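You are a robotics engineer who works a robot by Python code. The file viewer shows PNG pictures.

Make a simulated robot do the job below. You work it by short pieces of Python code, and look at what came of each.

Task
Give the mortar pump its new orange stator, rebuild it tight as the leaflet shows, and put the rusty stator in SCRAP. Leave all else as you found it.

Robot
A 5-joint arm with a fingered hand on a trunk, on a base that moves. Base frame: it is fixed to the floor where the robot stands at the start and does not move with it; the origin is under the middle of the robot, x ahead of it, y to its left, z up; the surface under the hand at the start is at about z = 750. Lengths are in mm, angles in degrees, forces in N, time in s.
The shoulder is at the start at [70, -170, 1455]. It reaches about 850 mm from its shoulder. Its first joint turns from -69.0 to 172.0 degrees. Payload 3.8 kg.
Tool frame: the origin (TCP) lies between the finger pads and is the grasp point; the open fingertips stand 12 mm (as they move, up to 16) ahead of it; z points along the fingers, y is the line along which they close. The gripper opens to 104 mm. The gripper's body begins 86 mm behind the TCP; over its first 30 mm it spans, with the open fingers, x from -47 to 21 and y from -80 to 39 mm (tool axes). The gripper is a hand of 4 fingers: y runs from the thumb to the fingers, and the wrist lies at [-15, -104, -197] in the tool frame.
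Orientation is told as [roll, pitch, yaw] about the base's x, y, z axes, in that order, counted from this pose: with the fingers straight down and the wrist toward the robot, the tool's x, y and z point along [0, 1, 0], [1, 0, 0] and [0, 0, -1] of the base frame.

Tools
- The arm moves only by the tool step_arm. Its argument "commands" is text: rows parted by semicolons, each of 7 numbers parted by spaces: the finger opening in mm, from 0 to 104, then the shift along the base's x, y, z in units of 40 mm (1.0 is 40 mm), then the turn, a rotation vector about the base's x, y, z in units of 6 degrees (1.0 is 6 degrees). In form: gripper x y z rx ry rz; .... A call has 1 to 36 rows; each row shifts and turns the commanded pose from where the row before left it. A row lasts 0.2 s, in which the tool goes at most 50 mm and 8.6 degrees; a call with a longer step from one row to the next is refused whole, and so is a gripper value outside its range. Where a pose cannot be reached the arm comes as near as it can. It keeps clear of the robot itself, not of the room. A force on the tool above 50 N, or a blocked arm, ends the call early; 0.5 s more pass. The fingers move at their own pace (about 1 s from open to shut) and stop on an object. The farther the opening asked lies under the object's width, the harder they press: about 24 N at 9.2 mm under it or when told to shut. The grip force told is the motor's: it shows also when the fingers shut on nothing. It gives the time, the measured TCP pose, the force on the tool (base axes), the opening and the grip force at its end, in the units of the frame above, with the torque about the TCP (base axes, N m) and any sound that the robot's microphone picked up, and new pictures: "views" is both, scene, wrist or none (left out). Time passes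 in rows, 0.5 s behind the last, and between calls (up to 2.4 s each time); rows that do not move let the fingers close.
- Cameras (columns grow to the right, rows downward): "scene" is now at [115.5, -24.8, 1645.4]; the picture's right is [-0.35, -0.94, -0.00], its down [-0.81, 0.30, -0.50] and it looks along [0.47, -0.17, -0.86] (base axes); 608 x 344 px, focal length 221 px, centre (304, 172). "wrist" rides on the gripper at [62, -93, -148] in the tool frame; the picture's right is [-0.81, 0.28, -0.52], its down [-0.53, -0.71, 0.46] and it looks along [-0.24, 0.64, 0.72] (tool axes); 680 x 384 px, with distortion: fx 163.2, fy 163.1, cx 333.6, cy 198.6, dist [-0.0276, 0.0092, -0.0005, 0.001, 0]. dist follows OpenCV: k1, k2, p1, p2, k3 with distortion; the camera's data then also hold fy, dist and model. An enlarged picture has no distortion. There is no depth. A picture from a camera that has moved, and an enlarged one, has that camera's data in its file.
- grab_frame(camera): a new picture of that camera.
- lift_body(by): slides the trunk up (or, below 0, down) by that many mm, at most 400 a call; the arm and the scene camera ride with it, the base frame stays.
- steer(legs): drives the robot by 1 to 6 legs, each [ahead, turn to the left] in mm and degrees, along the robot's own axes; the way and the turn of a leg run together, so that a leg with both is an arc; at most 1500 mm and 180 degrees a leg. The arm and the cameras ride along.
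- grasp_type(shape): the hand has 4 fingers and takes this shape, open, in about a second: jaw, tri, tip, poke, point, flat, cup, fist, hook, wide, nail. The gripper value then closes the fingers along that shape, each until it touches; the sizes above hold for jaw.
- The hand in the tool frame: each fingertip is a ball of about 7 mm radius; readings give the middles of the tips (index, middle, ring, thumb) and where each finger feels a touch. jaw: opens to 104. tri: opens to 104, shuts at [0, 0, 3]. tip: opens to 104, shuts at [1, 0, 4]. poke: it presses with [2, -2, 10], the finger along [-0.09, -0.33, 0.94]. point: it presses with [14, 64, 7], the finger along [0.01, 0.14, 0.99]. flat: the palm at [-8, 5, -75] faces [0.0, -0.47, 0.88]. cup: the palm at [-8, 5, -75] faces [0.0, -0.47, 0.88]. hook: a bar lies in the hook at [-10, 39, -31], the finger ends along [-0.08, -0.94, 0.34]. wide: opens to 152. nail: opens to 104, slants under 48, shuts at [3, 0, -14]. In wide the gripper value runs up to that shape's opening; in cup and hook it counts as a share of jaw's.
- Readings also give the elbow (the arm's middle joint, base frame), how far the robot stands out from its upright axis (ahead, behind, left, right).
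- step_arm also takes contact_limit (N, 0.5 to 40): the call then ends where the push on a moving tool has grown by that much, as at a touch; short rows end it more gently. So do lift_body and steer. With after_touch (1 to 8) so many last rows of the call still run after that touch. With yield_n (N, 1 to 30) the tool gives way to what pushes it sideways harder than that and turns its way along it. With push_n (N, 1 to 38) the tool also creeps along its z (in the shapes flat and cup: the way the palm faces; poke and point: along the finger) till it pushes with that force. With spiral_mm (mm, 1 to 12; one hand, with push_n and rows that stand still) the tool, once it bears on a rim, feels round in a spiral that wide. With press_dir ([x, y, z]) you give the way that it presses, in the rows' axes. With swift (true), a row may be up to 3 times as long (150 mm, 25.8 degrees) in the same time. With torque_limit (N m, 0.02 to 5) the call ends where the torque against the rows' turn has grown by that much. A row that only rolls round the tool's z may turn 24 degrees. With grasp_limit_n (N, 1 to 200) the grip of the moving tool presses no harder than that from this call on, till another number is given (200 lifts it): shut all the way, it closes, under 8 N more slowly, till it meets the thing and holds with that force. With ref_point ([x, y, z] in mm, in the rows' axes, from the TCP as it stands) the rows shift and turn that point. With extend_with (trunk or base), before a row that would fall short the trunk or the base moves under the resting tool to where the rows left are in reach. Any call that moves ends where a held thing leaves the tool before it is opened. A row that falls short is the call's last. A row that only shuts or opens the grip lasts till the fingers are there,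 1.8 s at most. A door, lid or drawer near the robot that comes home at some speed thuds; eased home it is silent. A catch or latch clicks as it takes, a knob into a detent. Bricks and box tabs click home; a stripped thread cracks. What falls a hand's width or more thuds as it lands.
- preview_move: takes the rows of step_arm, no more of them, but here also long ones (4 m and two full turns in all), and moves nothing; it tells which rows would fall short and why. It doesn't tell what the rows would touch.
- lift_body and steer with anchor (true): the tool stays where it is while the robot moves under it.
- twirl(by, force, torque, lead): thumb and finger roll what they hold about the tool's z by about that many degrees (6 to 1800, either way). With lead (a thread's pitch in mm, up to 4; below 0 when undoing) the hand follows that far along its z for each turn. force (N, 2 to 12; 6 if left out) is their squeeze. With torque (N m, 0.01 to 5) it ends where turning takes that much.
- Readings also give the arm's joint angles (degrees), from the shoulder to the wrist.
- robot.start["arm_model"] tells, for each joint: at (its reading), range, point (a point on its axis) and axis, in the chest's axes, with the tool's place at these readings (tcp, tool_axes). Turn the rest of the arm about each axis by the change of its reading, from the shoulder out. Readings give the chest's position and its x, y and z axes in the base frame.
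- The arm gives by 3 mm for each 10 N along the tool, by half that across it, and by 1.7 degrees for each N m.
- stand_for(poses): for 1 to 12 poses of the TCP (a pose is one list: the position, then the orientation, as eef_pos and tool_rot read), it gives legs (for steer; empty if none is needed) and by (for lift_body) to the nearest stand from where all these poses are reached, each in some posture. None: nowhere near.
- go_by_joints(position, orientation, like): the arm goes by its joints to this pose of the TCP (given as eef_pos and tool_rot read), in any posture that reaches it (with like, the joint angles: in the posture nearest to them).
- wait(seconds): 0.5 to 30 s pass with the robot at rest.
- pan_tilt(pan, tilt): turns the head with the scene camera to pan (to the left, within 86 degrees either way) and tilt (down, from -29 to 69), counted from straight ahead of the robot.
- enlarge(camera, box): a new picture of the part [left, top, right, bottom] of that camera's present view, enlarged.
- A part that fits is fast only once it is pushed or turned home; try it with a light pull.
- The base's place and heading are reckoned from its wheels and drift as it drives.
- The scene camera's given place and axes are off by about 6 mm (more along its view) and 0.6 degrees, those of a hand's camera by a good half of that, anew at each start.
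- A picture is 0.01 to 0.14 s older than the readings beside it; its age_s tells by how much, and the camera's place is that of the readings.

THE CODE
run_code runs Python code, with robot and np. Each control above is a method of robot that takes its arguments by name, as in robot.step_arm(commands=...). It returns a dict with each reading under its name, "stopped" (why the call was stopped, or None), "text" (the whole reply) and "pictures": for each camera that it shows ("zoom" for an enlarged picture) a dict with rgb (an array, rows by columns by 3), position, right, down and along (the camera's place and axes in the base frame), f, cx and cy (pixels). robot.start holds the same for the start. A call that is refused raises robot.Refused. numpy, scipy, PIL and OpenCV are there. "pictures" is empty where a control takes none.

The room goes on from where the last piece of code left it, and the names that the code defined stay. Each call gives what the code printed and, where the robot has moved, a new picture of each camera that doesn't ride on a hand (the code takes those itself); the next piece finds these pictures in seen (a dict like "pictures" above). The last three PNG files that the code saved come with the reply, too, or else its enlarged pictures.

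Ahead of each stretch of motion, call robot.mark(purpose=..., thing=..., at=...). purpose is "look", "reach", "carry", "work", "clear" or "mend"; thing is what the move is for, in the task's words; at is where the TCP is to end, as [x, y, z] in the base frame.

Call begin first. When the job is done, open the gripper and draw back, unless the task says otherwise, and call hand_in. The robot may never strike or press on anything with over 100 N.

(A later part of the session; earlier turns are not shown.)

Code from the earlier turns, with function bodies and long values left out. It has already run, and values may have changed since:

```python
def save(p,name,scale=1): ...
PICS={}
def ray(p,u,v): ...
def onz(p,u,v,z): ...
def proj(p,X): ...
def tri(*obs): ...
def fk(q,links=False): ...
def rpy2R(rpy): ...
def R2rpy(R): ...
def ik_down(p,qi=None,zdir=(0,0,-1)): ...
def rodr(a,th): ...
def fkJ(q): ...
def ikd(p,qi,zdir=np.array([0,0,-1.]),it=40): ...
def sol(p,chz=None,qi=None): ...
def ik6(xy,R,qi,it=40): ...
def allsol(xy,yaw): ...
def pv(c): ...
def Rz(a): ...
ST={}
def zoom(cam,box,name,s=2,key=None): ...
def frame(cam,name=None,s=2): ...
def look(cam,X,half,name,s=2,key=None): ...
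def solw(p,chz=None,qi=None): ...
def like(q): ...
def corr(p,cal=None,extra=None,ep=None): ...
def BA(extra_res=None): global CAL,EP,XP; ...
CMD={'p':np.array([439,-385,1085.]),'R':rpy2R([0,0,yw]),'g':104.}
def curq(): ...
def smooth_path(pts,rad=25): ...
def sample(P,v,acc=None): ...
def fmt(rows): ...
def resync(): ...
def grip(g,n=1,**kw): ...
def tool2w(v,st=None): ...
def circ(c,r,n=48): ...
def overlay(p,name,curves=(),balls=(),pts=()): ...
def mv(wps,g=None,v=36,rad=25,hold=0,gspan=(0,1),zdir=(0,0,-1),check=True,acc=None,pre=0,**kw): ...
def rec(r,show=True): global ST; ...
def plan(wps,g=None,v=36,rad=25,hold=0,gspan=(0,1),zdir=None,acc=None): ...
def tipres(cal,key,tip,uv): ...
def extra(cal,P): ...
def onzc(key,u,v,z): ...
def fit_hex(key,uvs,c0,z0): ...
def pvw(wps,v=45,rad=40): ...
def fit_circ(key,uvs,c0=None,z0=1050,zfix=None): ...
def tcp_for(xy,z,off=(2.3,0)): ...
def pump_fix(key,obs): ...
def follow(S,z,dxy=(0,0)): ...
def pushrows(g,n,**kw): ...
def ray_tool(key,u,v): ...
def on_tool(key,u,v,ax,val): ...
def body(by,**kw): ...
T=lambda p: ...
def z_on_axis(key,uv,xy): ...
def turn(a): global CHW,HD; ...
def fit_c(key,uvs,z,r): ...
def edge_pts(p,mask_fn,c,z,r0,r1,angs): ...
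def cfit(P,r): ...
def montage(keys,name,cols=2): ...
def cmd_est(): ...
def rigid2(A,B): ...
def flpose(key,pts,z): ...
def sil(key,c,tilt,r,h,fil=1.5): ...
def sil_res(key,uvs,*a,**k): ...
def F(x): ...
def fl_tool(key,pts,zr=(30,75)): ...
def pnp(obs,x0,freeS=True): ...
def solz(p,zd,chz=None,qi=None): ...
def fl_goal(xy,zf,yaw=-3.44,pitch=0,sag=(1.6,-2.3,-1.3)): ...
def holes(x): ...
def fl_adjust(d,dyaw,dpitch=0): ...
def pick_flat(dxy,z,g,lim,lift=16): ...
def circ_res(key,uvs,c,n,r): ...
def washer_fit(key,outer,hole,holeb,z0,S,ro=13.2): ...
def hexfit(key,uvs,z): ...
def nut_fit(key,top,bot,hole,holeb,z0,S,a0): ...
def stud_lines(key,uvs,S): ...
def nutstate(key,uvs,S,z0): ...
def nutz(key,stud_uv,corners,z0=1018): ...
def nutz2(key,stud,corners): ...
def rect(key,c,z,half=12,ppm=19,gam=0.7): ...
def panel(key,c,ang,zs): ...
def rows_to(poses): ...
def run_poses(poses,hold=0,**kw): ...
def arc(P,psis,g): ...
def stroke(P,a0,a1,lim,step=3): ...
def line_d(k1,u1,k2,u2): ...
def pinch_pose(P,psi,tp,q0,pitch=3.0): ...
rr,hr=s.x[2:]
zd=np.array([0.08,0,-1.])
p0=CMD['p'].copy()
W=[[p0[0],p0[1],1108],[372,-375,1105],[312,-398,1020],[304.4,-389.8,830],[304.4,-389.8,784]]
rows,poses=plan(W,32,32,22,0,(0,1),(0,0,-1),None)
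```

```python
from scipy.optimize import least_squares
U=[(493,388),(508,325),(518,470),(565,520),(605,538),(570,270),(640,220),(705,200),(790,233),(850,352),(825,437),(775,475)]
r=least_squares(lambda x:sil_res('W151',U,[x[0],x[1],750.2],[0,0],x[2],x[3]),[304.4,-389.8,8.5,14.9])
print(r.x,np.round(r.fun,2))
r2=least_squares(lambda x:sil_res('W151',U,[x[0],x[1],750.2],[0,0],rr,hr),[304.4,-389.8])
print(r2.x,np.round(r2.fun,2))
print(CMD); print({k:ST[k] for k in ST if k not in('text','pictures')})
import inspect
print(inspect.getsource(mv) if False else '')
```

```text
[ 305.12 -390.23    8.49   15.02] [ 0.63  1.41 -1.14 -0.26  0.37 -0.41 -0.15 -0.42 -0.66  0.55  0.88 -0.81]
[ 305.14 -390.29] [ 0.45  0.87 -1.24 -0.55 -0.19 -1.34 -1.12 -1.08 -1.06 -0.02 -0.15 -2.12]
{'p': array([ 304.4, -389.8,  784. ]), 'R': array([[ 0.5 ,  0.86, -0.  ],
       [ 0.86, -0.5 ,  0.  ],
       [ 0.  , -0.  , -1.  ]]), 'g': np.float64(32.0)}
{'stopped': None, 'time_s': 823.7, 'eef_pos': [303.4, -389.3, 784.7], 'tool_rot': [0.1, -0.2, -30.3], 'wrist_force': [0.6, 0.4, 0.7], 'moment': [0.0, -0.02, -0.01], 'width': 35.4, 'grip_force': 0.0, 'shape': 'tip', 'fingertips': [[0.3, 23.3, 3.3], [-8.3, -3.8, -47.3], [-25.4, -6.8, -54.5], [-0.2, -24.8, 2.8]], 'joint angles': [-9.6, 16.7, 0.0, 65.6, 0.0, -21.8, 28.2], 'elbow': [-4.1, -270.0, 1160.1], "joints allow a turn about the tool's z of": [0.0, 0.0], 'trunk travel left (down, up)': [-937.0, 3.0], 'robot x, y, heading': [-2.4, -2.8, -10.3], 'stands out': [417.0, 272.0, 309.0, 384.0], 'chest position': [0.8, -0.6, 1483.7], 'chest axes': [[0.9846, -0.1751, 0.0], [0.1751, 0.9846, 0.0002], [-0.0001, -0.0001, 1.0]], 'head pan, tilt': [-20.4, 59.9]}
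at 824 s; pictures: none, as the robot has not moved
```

```python
x,y=305.8,-391.0
robot.mark(purpose="reach",thing="right red cap",at=[x,y,762.3])
r=mv([[x,y,774],[x,y,762.3]],v=7,acc=6,rad=2,contact_limit=3)
print(ST['stopped'],ST['eef_pos'],ST['wrist_force'])
if ST['stopped'] is None:
    grip(0,1,grasp_limit_n=14)
    print(ST['text'])
look('wrist',[305.1,-390.3,758],30,'a.png',2,'W152')
```

```text
pos [306.5, -391.2, 761.5] rot [0.2, -0.2, -30.3] F [0.8, -0.2, 0.4] M [-0.01, 0.03, 0.0] w 35.4 g 0.0 chz 1483.7   
   rows 4 err [ 0.7 -0.2 -0.8] [ 0.2  -0.2  -0.25]
None [306.5, -391.2, 761.5] [0.8, -0.2, 0.4]
pos [306.5, -391.5, 761.9] rot [0.2, -0.2, -30.3] F [0.5, 0.4, -1.0] M [-0.01, 0.01, 0.0] w 15.8 g 13.8 chz 1483.7   {'mean force': [-0.06, -0.01, -0.02], 'touch': [[1.7, 8.8, 2.1], None, None, [1.3, -8.1, 1.2]]}
   tips [[0.9, 11.7, 4.1], [-7.4, -3.6, -51.9], [-25.4, -7.1, -60.2], [0.5, -13.2, 1.9]]
time_s: 826.8
eef_pos: [306.5, -391.5, 761.9]
tool_rot: [0.2, -0.2, -30.3]
wrist_force: [0.5, 0.4, -1.0]
mean force: [-0.06, -0.01, -0.02]
moment: [-0.01, 0.01, 0.0]
width: 15.8
grip_force: 13.8
shape: tip
fingertips: [[0.9, 11.7, 4.1], [-7.4, -3.6, -51.9], [-25.4, -7.1, -60.2], [0.5, -13.2, 1.9]]
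touch: [[1.7, 8.8, 2.1], -, -, [1.3, -8.1, 1.2]]
joint angles: [-6.0, 15.7, 0.0, 56.6, 0.0, -16.3, 26.8]
elbow: [15.8, -269.6, 1156.7]
joints allow a turn about the tool's z of: [0.0, 0.0]
trunk travel left (down, up): [-937.0, 3.0]
robot x, y, heading: [-2.4, -2.8, -10.3]
stands out: [412.0, 272.0, 309.0, 386.0]
chest position: [0.9, -0.7, 1483.7]
chest axes: [[0.9846, -0.1751, 0.0], [0.1751, 0.9846, 0.0002], [0.0, -0.0002, 1.0]]
head pan, tilt: [-20.4, 59.9]
at 827 s; pictures: scene, a.png
```

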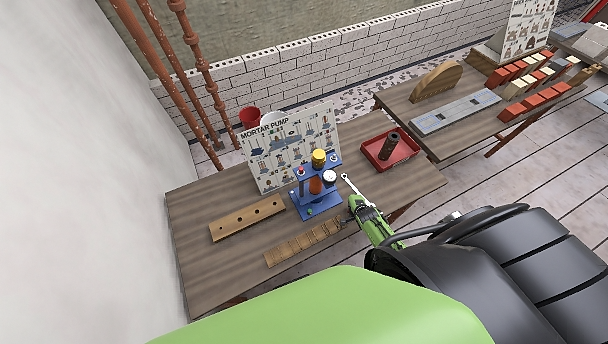

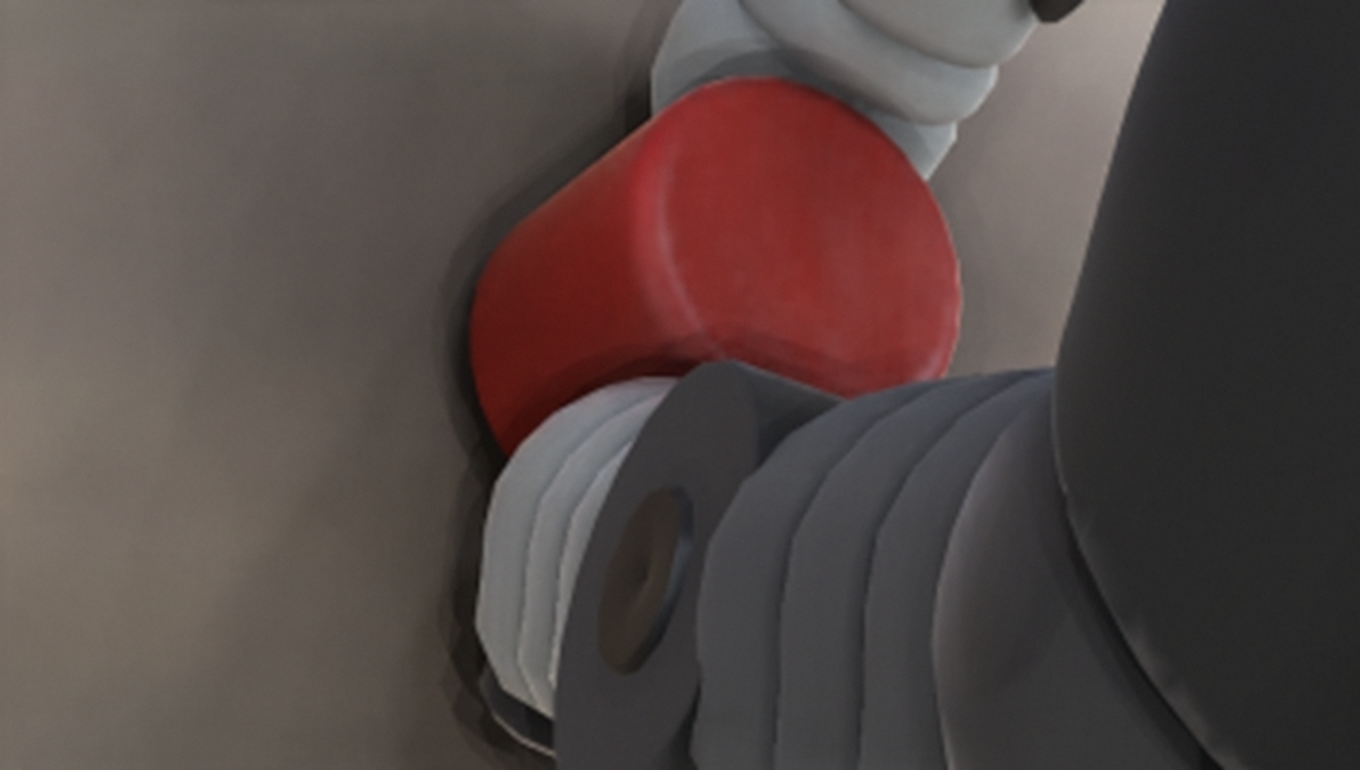

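```python
from PIL import Image
r=robot.enlarge(camera='scene',box=[235,95,345,200])
Image.fromarray(r['pictures']['zoom']['rgb']).save('a.png')
print(r['pictures']['zoom']['rgb'].shape)
print([k for k in PICS.keys()][:300])
```

```text
(344, 608, 3)
['S0', 'W0', 'Sring', 'Sopen', 'Wwr', 'SA', 'SB', 'SC', 'S1', 'W1', 'W2', 'W3', 'S3', 'W4', 'W5', 'W6', 'W7', 'W8', 'W9', 'W10', 'W11', 'W12', 'W13', 'W14', 'W15', 'W16', 'W17', 'W18', 'W19', 'W20', 'W21', 'W22', 'W23', 'W24', 'W25', 'W26', 'W27', 'W28', 'W29', 'W30', 'W31', 'W32', 'W33', 'W34', 'W35', 'S4', 'W36', 'S5', 'W37', 'W38', 'W39', 'W40', 'S6', 'S7', 'S8', 'S9', 'S10', 'W41', 'W42', 'S11', 'W43', 'W44', 'W45', 'W46', 'W47', 'W48', 'W49', 'W50', 'S12', 'W51', 'S13', 'W52', 'S14', 'W53', 'S15', 'S16', 'S17', 'W54', 'S18', 'W55', 'W56', 'W57', 'S19', 'W58', 'S20', 'W59', 'S21', 'W60', 'S22', 'W70', 'S70', 'W71', 'W72', 'S72', 'W73', 'S73', 'W74', 'S74', 'W75', 'S76', 'W76', 'W77', 'W78', 'S78', 'W79', 'S79', 'W80', 'S80', 'S81', 'W82', 'W83', 'W84', 'W85', 'S85', 'S86', 'W86', 'W87', 'S87', 'W88', 'S88', 'W89', 'W90', 'W91', 'W92', 'W93', 'W94', 'S94', 'W95', 'S95', 'W96', 'S96', 'W97', 'S97', 'W98', 'W99', 'W100', 'S100', 'W101', 'S101', 'W102', 'S102', 'W103', 'S103', 'W104', 'W105', 'W106', 'S106', 'W107', 'W108', 'S108', 'W109', 'W110', 'W111', 'W112', 'S112', 'W113', 'W114', 'W115', 'W116', 'W117', 'W118', 'W119', 'W120', 'W121', 'W122', 'W123', 'W124', 'W125', 'W126', 'W127', 'W128', 'W129', 'S129', 'W130', 'W131', 'W132', 'W133', 'W134', 'W135', 'W136', 'W137', 'W138', 'W139', 'W140', 'W141', 'W142', 'W143', 'W144', 'W145', 'W146', 'S146', 'W147', 'W148', 'W149', 'W150', 'W151', 'S151', 'W152']
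at 827 s; pictures: a.png
```

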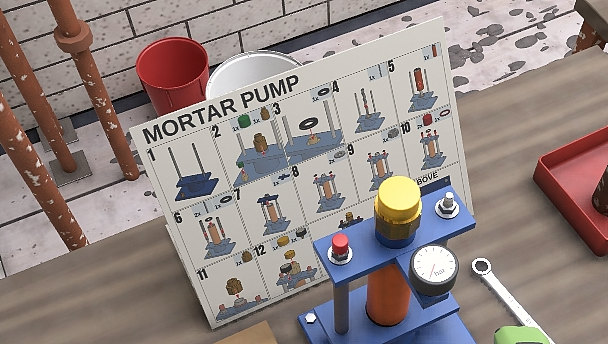

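```python
r=robot.enlarge(camera='scene',box=[285,122,340,160])
Image.fromarray(r['pictures']['zoom']['rgb']).resize((1216,688),Image.LANCZOS).save('a.png')
for k in ['S0','SA','SB','SC','S1','Sring','Sopen','Wwr']:
    print(k,type(PICS[k]), PICS[k]['rgb'].shape if isinstance(PICS[k],dict) else None)
import os
print([f for f in os.listdir('.') if f.endswith('.png')])
```

```text
S0 <class 'dict'> (344, 608, 3)
SA <class 'dict'> (344, 608, 3)
SB <class 'dict'> (344, 608, 3)
SC <class 'dict'> (344, 608, 3)
S1 <class 'dict'> (344, 608, 3)
Sring <class 'dict'> (344, 608, 3)
Sopen <class 'dict'> (344, 608, 3)
Wwr <class 'dict'> (385, 680, 3)
['a.png', 'c.png', 'b.png']
at 827 s; pictures: a.png
```

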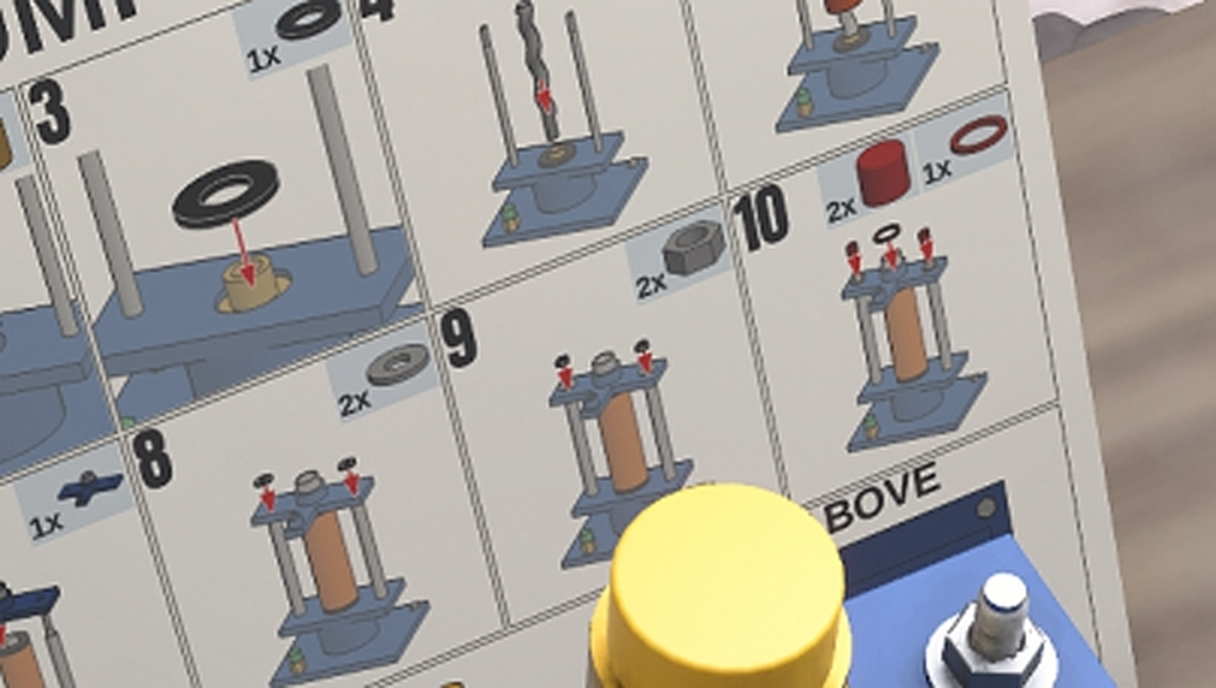

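```python
p0=CMD['p'].copy()
t=[442.5,-365.8,1048]
robot.mark(purpose="carry",thing="right red cap",at=t)
r=mv([p0+[0,0,35],[305,-392,850],[315,-400,1020],[400,-395,1064],[t[0],t[1],1064],t],v=30,rad=20,acc=8)
print(ST['text'])
look('wrist',[442.1,-365,1032],34,'a.png',2,'W153')
```

```text
pos [442.5, -366.1, 1046.7] rot [-0.1, 0.1, -35.8] F [-0.4, 0.5, 0.7] M [0.03, 0.01, -0.01] w 15.6 g 13.5 chz 1483.7   {'touch': [[1.6, 8.5, 2.6], None, None, [1.6, -8.3, 2.0]]}
   rows 17 err [ 0.  -0.3 -1.3] [-0.1   0.1  -0.26]
time_s: 830.7
eef_pos: [442.5, -366.1, 1046.7]
tool_rot: [-0.1, 0.1, -35.8]
wrist_force: [-0.4, 0.5, 0.7]
moment: [0.03, 0.01, -0.01]
width: 15.6
grip_force: 13.5
shape: tip
fingertips: [[1.4, 11.8, 3.3], [-8.3, -3.3, -59.4], [-25.6, -3.9, -65.1], [1.4, -12.6, 2.6]]
touch: [[1.6, 8.5, 2.6], -, -, [1.6, -8.3, 2.0]]
joint angles: [4.8, 17.1, 0.0, 108.4, 0.0, -80.3, 29.3]
elbow: [77.8, -288.2, 1161.3]
joints allow a turn about the tool's z of: [0.0, 0.0]
trunk travel left (down, up): [-937.0, 3.0]
robot x, y, heading: [-2.4, -2.8, -10.3]
stands out: [542.0, 272.0, 309.0, 338.0]
chest position: [0.8, -0.8, 1483.7]
chest axes: [[0.9846, -0.1751, 0.0], [0.1751, 0.9846, 0.0002], [-0.0001, -0.0002, 1.0]]
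head pan, tilt: [-20.4, 59.9]
at 831 s; pictures: scene, a.png
```

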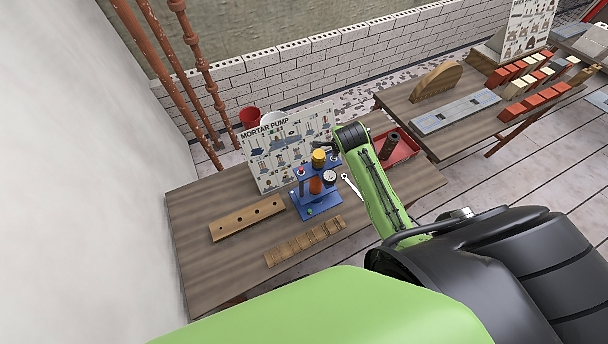

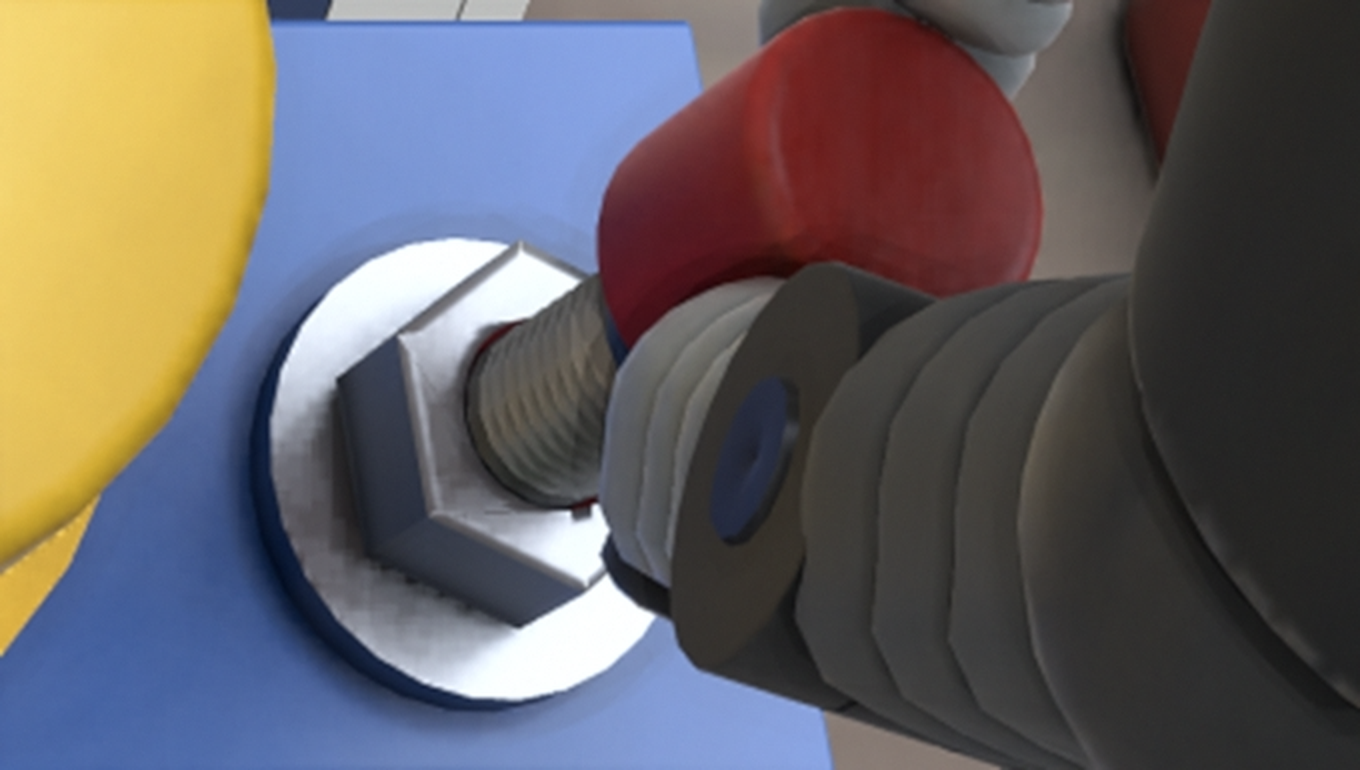

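```python
print(hexfit('W153',[(521,243),(399,336),(430,516),(587,587)],1014.35))
U=[(599,235),(604,190),(625,155),(606,300),(622,340),(680,112),(750,60),(800,22),(860,6),(930,18),(1015,115),(1042,205),(1030,268)]
p=np.array(ST['eef_pos'])
for zb in [p[2]-11.0,p[2]-11.7,p[2]-12.4]:
    r=least_squares(lambda x:sil_res('W153',U,[x[0],x[1],zb],[x[2],x[3]],rr,hr),[442.5,-366,0,0])
    print(zb,r.x,np.round(r.fun,1))
r=least_squares(lambda x:sil_res('W153',U,[x[0],x[1],x[4]],[x[2],x[3]],rr,hr),[442.5,-366,0,0,1035])
print(r.x,np.round(r.fun,1))
# for reference: the cap as it stood in the grip on the bench
U2=[(471,330),(478,280),(500,243),(480,400),(505,450),(570,183),(650,122),(700,88),(765,76),(840,98),(935,195),(961,295),(947,368)]
r=least_squares(lambda x:sil_res('W152',U2,[x[0],x[1],750.2],[x[2],x[3]],rr,hr),[305,-390,0,0])
print(r.x,np.round(r.fun,1))
print(CMD)
```

```text
(array([ 443.91, -365.9 ]), np.float64(9.658490964671659), np.float64(57.731223195754104))
1035.7 [ 444.94 -366.28    5.87    3.35] [ 0.1  1.7 -0.9  4.6  6.8 -2.4 -2.  -0.5  0.7  9.   2.5  2.8 -0.1]
1035.0 [ 445.16 -366.72    6.23    3.35] [ 0.8  2.  -1.   5.7  8.  -2.5 -1.8 -0.1  1.   9.6  3.4  4.   1.1]
1034.3 [ 445.4  -367.17    6.5     3.3 ] [ 1.5  2.3 -1.1  6.7  9.2 -2.7 -1.6  0.3  1.3 10.1  4.3  5.2  2.3]
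[ 444.26 -364.91    3.37    2.7  1038.08] [-1.6  1.4 -0.2  1.2  2.6 -2.5 -3.3 -1.7  0.2  7.3 -0.9 -0.8 -3.5]
[ 306.7  -391.72    4.94    4.17] [ 1.3  1.4 -1.5  4.8  3.9 -0.   0.5 -0.1 -0.4  2.8  6.1  2.9  0.8]
{'p': array([ 442.5, -365.8, 1048. ]), 'R': array([[ 0.58,  0.81,  0.  ],
       [ 0.81, -0.58,  0.  ],
       [ 0.  ,  0.  , -1.  ]]), 'g': np.float64(0.0)}
at 831 s; pictures: none, as the robot has not moved
```

```python
import cv2
def outline(key,excl):
    P=PICS[key]; im=P['rgb']
    print(key,im.shape,{k:P[k] for k in P if k!='rgb'})
    im=np.array(Image.fromarray(im).resize((im.shape[1]*2,im.shape[0]*2),Image.LANCZOS)).astype(float)
    m=((im[...,0]>1.55*im[...,1])&(im[...,0]>1.3*im[...,2])&(im[...,0]>45)).astype(np.uint8)
    m=cv2.morphologyEx(m,cv2.MORPH_OPEN,np.ones((5,5)))
    cs,_=cv2.findContours(m,cv2.RETR_EXTERNAL,cv2.CHAIN_APPROX_NONE)
    c=max(cs,key=cv2.contourArea)[:,0]
    c=c[::15]
    c=np.array([q for q in c if not excl(q)])
    return c,im
c3,im3=outline('W153',lambda q:(q[0]>618 and q[0]<1020 and q[1]>240))
c2,im2=outline('W152',lambda q:(q[0]>500 and q[0]<940 and q[1]>340))
for c,im,f in((c3,im3,'a.png'),(c2,im2,'b.png')):
    o=np.clip(im,0,255).astype(np.uint8).copy()
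    for q in c: cv2.circle(o,tuple(int(v) for v in q),3,(0,255,0),-1)
    Image.fromarray(o).save(f)
r=least_squares(lambda x:sil_res('W152',c2,[x[0],x[1],750.2],[x[2],x[3]],rr,hr),[305,-390,0,0]);print(r.x,np.std(r.fun),np.mean(r.fun))
r=least_squares(lambda x:sil_res('W152',c2,[x[0],x[1],750.2],[0,0],x[2],x[3]),[305,-390,rr,hr]);print(r.x,np.std(r.fun))
r=least_squares(lambda x:sil_res('W152',c2,[x[0],x[1],750.2],[x[4],x[5]],x[2],x[3]),[305,-390,rr,hr,0,0]);print(r.x,np.std(r.fun))
for zb in [1035.0,1036,1037]:
    r=least_squares(lambda x:sil_res('W153',c3,[x[0],x[1],zb],[x[2],x[3]],rr,hr),[442.5,-366,0,0]);print(zb,r.x,np.std(r.fun),np.mean(r.fun))
    r=least_squares(lambda x:sil_res('W153',c3,[x[0],x[1],zb],[x[4],x[5]],x[2],x[3]),[442.5,-366,rr,hr,0,0]);print(zb,r.x,np.std(r.fun))
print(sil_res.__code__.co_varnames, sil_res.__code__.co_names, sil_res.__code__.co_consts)
```

```text
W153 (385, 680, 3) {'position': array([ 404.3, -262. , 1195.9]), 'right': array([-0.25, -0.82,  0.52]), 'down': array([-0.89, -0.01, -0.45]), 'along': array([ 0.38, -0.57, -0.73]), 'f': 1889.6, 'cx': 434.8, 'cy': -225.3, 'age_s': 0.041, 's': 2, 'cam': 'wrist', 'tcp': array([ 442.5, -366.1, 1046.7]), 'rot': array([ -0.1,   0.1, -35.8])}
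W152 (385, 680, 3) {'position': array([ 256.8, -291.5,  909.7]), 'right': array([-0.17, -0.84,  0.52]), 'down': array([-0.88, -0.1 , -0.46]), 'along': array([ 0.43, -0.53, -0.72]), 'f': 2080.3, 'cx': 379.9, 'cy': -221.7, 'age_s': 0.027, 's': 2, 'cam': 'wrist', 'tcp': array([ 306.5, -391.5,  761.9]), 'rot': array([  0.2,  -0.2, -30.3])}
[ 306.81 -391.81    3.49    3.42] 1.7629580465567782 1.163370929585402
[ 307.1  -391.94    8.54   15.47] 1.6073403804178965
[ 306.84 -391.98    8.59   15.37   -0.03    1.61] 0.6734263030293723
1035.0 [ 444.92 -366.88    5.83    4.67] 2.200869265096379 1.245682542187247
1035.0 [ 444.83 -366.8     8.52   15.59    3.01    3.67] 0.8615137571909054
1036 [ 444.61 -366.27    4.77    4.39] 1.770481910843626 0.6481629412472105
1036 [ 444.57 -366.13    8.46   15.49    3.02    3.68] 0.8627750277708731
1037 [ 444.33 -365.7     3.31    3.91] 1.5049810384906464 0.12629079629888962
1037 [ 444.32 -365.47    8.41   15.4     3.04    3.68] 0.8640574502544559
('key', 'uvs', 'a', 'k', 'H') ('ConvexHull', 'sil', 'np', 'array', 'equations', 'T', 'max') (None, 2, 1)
at 831 s; pictures: a.png, b.png
```

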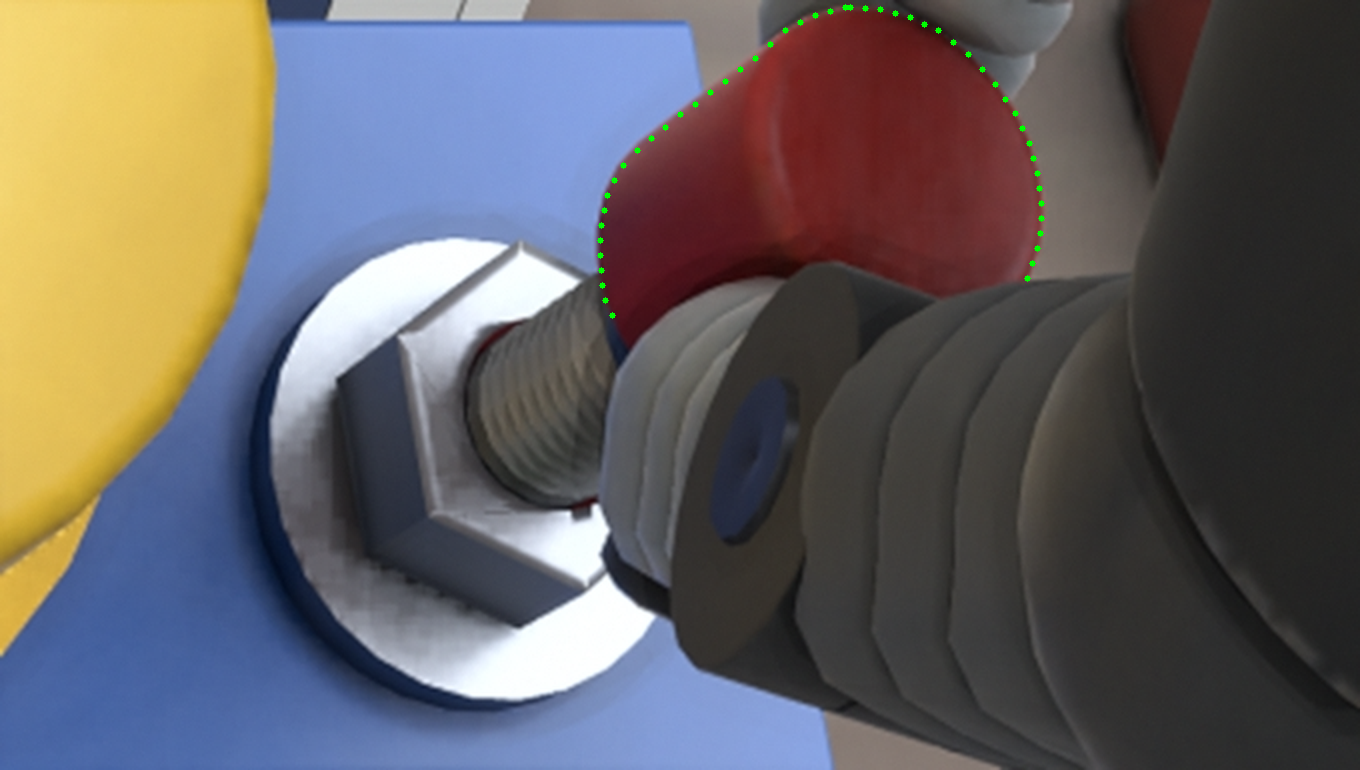

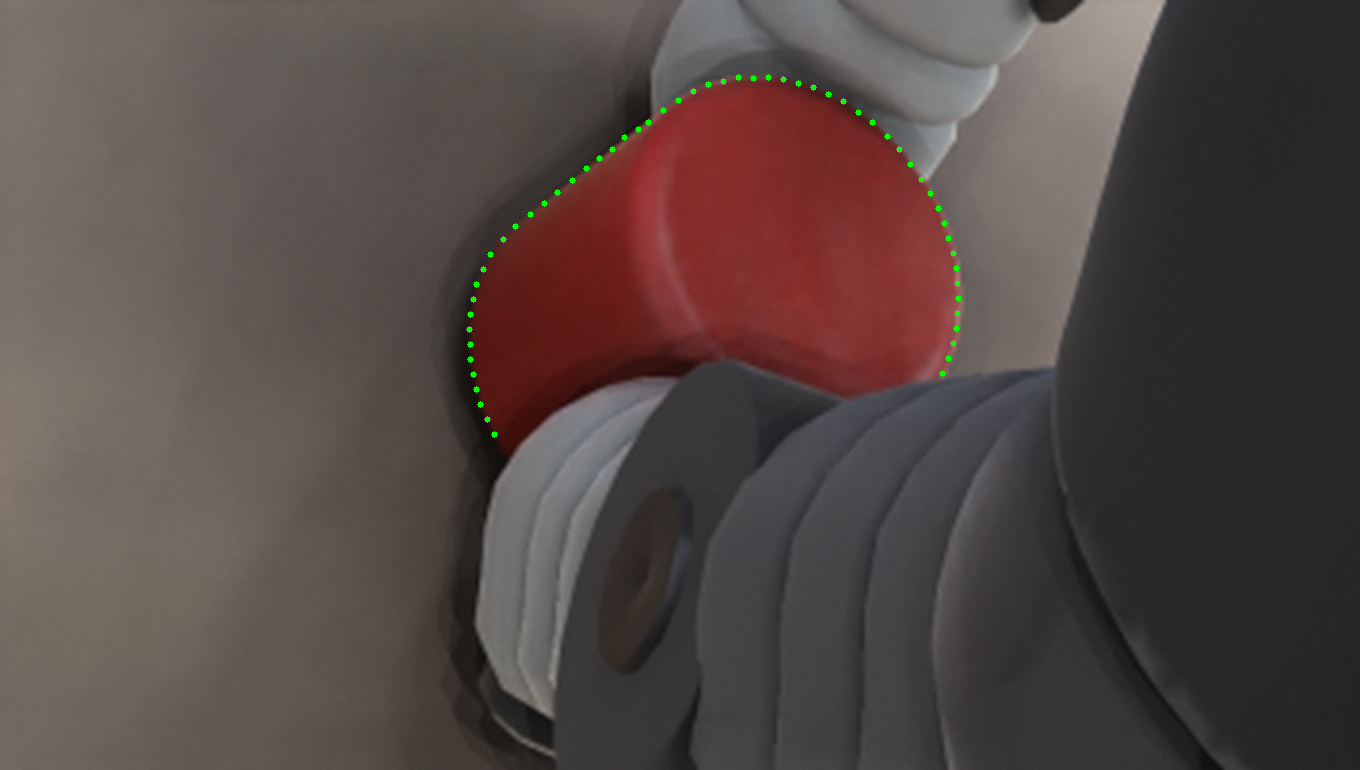

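```python
from scipy.spatial import ConvexHull
def prj(key,X):
    P=PICS[key]; d=np.array(X)-P['position']
    z=d@P['along']
    return np.stack([(d@P['right'])/z*P['f']+P['cx'],(d@P['down'])/z*P['f']+P['cy']],-1)*P['s']
def capres(key,uv,c,up,r,h,b=0.0):
    up=np.array([up[0],up[1],1.]);up/=np.linalg.norm(up)
    e1=np.cross([0,1,0],up);e1/=np.linalg.norm(e1);e2=np.cross(up,e1)
    a=np.linspace(0,2*np.pi,120,endpoint=False)
    ring=np.cos(a)[:,None]*e1+np.sin(a)[:,None]*e2
    pts=np.concatenate([np.array(c)+r*ring,np.array(c)+r*ring+(h-b)*up,np.array(c)+(r-b)*ring+h*up])
    H=ConvexHull(prj(key,pts))
    return (np.array(uv,float)@H.equations[:,:2].T+H.equations[:,2]).max(1)
for key,c,zbs,x0 in (('W152',c2,[750.2],[306.8,-392]),('W153',c3,[1034.5,1035,1036,1037],[444.5,-366])):
  P=PICS[key]; R=rpy2R(P['rot'])
  for zb in zbs:
    r=least_squares(lambda x:capres(key,c,[x[0],x[1],zb],x[4:6],x[2],x[3]),x0+[rr,hr,0,0])
    x=r.x
    print(key,zb,np.round(x,3),np.std(r.fun).round(2),'tool',np.round(R.T@(np.array([x[0],x[1],zb])-P['tcp']),2),'up tool',np.round(R.T@np.array([x[4],x[5],0]),3))
```

```text
W152 750.2 [ 308.48 -393.38    8.53   14.61   -0.01    0.04] 0.8 tool [-0.67  2.61 11.71] up tool [ 0.03 -0.03  0.  ]
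W153 1034.5 [ 446.44 -368.67    8.49   14.81    0.04   -0.01] 0.74 tool [ 0.24  4.72 12.19] up tool [ 0.01  0.04 -0.  ]
W153 1035 [ 446.31 -368.34    8.46   14.76    0.04   -0.01] 0.74 tool [ 0.43  4.42 11.69] up tool [ 0.01  0.04 -0.  ]
W153 1036 [ 446.05 -367.68    8.41   14.67    0.04   -0.01] 0.74 tool [ 0.82  3.82 10.69] up tool [ 0.01  0.04 -0.  ]
W153 1037 [ 445.79 -367.02    8.36   14.58    0.04   -0.01] 0.74 tool [1.2  3.22 9.69] up tool [ 0.01  0.04 -0.  ]
at 831 s; pictures: none, as the robot has not moved
```

```python
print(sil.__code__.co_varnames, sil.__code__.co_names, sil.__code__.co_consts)
import dis
dis.dis(sil)
```

```text
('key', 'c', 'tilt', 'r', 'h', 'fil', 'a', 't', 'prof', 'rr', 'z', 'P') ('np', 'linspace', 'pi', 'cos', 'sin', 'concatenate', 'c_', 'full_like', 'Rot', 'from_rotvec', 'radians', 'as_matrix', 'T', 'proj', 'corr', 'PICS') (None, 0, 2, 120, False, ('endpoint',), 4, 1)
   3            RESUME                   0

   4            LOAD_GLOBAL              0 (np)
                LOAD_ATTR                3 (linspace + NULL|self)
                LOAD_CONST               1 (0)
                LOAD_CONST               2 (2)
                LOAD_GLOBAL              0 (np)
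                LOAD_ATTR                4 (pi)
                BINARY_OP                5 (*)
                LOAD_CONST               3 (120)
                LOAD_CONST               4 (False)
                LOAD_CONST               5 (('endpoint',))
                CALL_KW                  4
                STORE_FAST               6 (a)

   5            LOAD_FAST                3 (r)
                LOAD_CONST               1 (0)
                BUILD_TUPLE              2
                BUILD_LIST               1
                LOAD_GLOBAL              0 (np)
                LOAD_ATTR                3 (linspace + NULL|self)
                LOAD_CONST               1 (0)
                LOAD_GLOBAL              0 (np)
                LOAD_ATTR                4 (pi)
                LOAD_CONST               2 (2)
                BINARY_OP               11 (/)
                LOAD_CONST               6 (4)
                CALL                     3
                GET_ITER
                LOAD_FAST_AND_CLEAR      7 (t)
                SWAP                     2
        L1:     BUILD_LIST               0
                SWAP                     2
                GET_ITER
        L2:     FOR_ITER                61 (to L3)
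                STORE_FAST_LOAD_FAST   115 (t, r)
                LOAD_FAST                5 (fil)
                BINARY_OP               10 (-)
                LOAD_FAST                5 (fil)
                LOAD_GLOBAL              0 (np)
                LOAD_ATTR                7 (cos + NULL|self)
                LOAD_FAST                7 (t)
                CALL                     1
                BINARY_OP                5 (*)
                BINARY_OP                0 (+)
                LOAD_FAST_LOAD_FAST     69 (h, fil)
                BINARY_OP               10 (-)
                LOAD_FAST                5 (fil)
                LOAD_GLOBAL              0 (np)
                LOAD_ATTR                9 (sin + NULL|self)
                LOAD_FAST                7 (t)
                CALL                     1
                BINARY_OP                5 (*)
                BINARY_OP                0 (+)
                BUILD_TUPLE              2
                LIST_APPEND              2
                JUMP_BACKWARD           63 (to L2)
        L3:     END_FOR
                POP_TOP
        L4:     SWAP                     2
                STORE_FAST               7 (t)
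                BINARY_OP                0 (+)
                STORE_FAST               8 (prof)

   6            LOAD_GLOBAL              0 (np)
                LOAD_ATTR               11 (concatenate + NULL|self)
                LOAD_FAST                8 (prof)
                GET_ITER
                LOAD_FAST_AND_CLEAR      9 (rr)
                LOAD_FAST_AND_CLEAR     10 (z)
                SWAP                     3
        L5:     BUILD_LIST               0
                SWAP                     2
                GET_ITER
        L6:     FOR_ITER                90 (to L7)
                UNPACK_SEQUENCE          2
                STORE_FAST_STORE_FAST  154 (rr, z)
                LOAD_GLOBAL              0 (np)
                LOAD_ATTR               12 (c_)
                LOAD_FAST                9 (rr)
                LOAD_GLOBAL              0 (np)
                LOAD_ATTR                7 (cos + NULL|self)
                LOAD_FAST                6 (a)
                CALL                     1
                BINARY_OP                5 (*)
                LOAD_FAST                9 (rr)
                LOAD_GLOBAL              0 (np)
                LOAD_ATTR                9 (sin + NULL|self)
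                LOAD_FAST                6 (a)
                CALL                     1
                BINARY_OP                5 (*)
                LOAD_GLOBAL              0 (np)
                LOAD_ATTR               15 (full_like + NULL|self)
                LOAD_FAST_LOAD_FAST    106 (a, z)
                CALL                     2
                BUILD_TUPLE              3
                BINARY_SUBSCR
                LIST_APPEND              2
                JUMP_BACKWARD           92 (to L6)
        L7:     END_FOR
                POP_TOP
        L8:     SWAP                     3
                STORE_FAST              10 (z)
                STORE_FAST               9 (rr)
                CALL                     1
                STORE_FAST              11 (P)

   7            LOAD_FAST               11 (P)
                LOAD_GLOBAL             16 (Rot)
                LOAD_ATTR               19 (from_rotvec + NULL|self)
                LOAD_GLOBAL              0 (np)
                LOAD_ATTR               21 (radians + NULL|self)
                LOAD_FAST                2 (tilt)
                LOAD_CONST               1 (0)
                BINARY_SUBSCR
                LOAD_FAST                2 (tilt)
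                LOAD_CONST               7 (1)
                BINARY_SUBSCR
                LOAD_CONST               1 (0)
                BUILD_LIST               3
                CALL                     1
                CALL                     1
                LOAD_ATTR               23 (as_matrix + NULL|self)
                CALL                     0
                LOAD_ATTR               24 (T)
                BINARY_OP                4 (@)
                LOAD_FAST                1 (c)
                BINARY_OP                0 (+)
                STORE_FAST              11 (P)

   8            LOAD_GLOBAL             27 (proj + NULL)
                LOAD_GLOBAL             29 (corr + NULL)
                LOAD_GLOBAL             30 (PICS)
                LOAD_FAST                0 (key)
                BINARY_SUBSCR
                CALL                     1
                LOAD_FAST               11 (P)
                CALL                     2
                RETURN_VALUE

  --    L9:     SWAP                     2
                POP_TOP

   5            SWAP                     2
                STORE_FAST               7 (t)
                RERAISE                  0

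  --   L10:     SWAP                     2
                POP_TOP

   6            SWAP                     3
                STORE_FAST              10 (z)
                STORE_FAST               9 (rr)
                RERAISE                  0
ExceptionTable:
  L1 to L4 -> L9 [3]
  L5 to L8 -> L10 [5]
at 831 s; pictures: none, as the robot has not moved
```

```python
A,B=PICS['W152'],PICS['W153']
k=A['f']/B['f']
M=np.array([[k,0,2*(A['cx']-k*B['cx'])],[0,k,2*(A['cy']-k*B['cy'])]])
w=cv2.warpAffine(im3.astype(np.float32),M,(1360,770))
o=np.clip(0.5*w+0.5*im2,0,255).astype(np.uint8)
Image.fromarray(o).save('a.png')
Image.fromarray(np.clip(w,0,255).astype(np.uint8)).save('b.png')
```

```text
at 831 s; pictures: a.png, b.png
```

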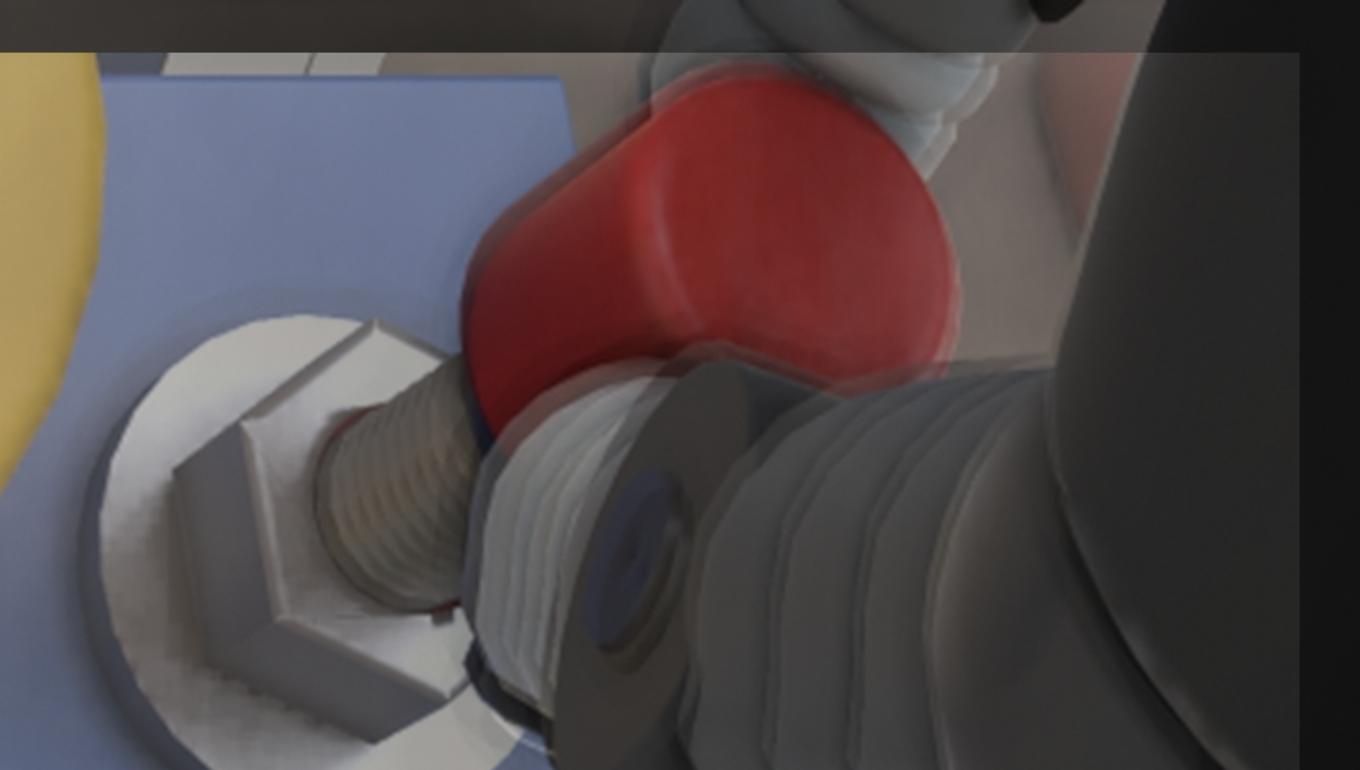

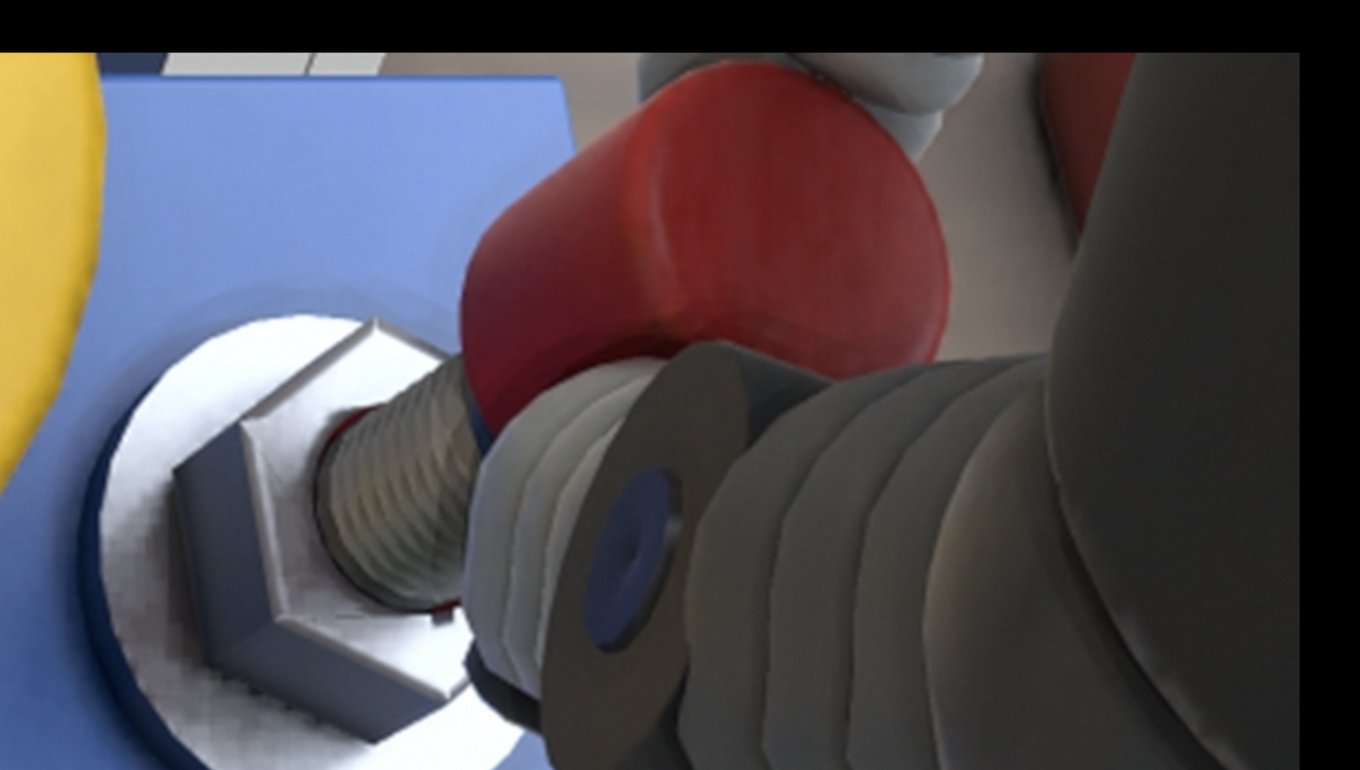

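```python
x,y=441.9,-365.8
robot.mark(purpose="carry",thing="right red cap",at=[x,y,1027])
r=mv([[x,y,1044],[x,y,1027.5]],v=4,acc=4,rad=1,contact_limit=16)
print(ST['text'])
look('wrist',[442.1,-365,1026],34,'a.png',2,'W154')
```

```text
pos [442.4, -366.1, 1030.8] rot [0.2, -0.2, -34.7] F [-1.4, 0.3, 6.0] M [0.01, 0.01, 0.0] w 15.6 g 14.4 chz 1483.8   {'touch': [[1.1, 7.2, 3.1], None, None, [0.8, -7.7, 1.8]]}
   rows 6 err [ 0.5 -0.3  3.3] [ 0.2  -0.2  -0.22]
time_s: 832.4
eef_pos: [442.4, -366.1, 1030.8]
tool_rot: [0.2, -0.2, -34.7]
wrist_force: [-1.4, 0.3, 6.0]
moment: [0.01, 0.01, 0.0]
width: 15.6
grip_force: 14.4
shape: tip
fingertips: [[1.4, 11.8, 3.3], [-8.3, -3.3, -59.4], [-25.6, -3.9, -65.1], [1.4, -12.6, 2.6]]
touch: [[1.1, 7.2, 3.1], -, -, [0.8, -7.7, 1.8]]
joint angles: [3.9, 16.7, 0.0, 105.8, 0.0, -76.2, 28.6]
elbow: [71.4, -283.1, 1161.4]
joints allow a turn about the tool's z of: [0.0, 0.0]
trunk travel left (down, up): [-937.0, 3.0]
robot x, y, heading: [-2.4, -2.8, -10.3]
stands out: [542.0, 272.0, 309.0, 337.0]
chest position: [-1.0, 0.4, 1483.8]
chest axes: [[0.9845, -0.1752, 0.0007], [0.1752, 0.9845, -0.0001], [-0.0007, 0.0002, 1.0]]
head pan, tilt: [-20.4, 59.9]
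at 832 s; pictures: scene, a.png
```

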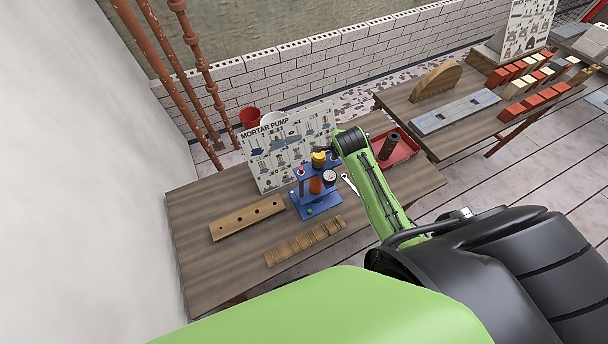

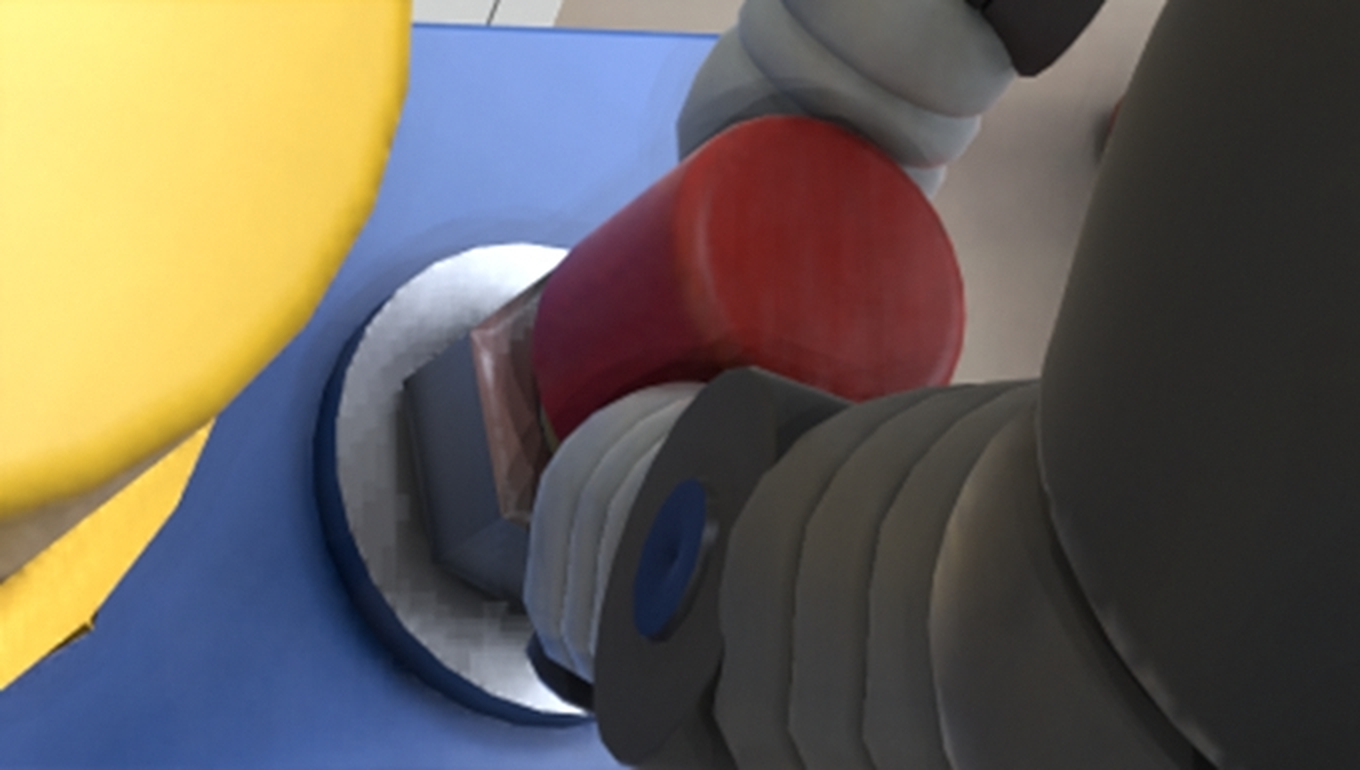

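```python
robot.mark(purpose="work",thing="right red cap",at=[442.4,-366.1,1030])
r=pushrows(0,6,push_n=14)
print(ST['text'])
print(cmd_est())
```

```text
pos [442.6, -365.7, 1026.0] rot [0.3, -0.5, -34.6] F [-1.4, -1.3, 11.5] M [-0.01, -0.02, -0.01] w 16.1 g 14.1 chz 1483.6   {'mean force': [-1.88, -1.26, 10.62], 'touch': [[0.7, 8.0, 2.7], None, None, [1.2, -7.8, 2.3]], 'heard': 'snap'}
   tips [[1.4, 11.8, 3.3], [-8.3, -3.3, -59.4], [-25.6, -3.9, -65.1], [1.4, -12.6, 2.6]]
time_s: 834.0
eef_pos: [442.6, -365.7, 1026.0]
tool_rot: [0.3, -0.5, -34.6]
wrist_force: [-1.4, -1.3, 11.5]
mean force: [-1.88, -1.26, 10.62]
moment: [-0.01, -0.02, -0.01]
width: 16.1
grip_force: 14.1
shape: tip
fingertips: [[1.4, 11.8, 3.3], [-8.3, -3.3, -59.4], [-25.6, -3.9, -65.1], [1.4, -12.6, 2.6]]
touch: [[0.7, 8.0, 2.7], -, -, [1.2, -7.8, 2.3]]
joint angles: [3.6, 16.7, 0.0, 105.2, 0.0, -75.1, 28.7]
elbow: [70.3, -283.6, 1160.0]
joints allow a turn about the tool's z of: [0.0, 0.0]
trunk travel left (down, up): [-937.0, 3.0]
robot x, y, heading: [-2.4, -2.8, -10.3]
stands out: [541.0, 272.0, 309.0, 338.0]
chest position: [-2.3, 0.9, 1483.6]
chest axes: [[0.9846, -0.175, 0.0017], [0.175, 0.9846, -0.0003], [-0.0016, 0.0006, 1.0]]
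head pan, tilt: [-20.4, 59.9]
heard: snap
[ 442.05 -365.97 1020.1 ]
at 834 s; pictures: scene
```

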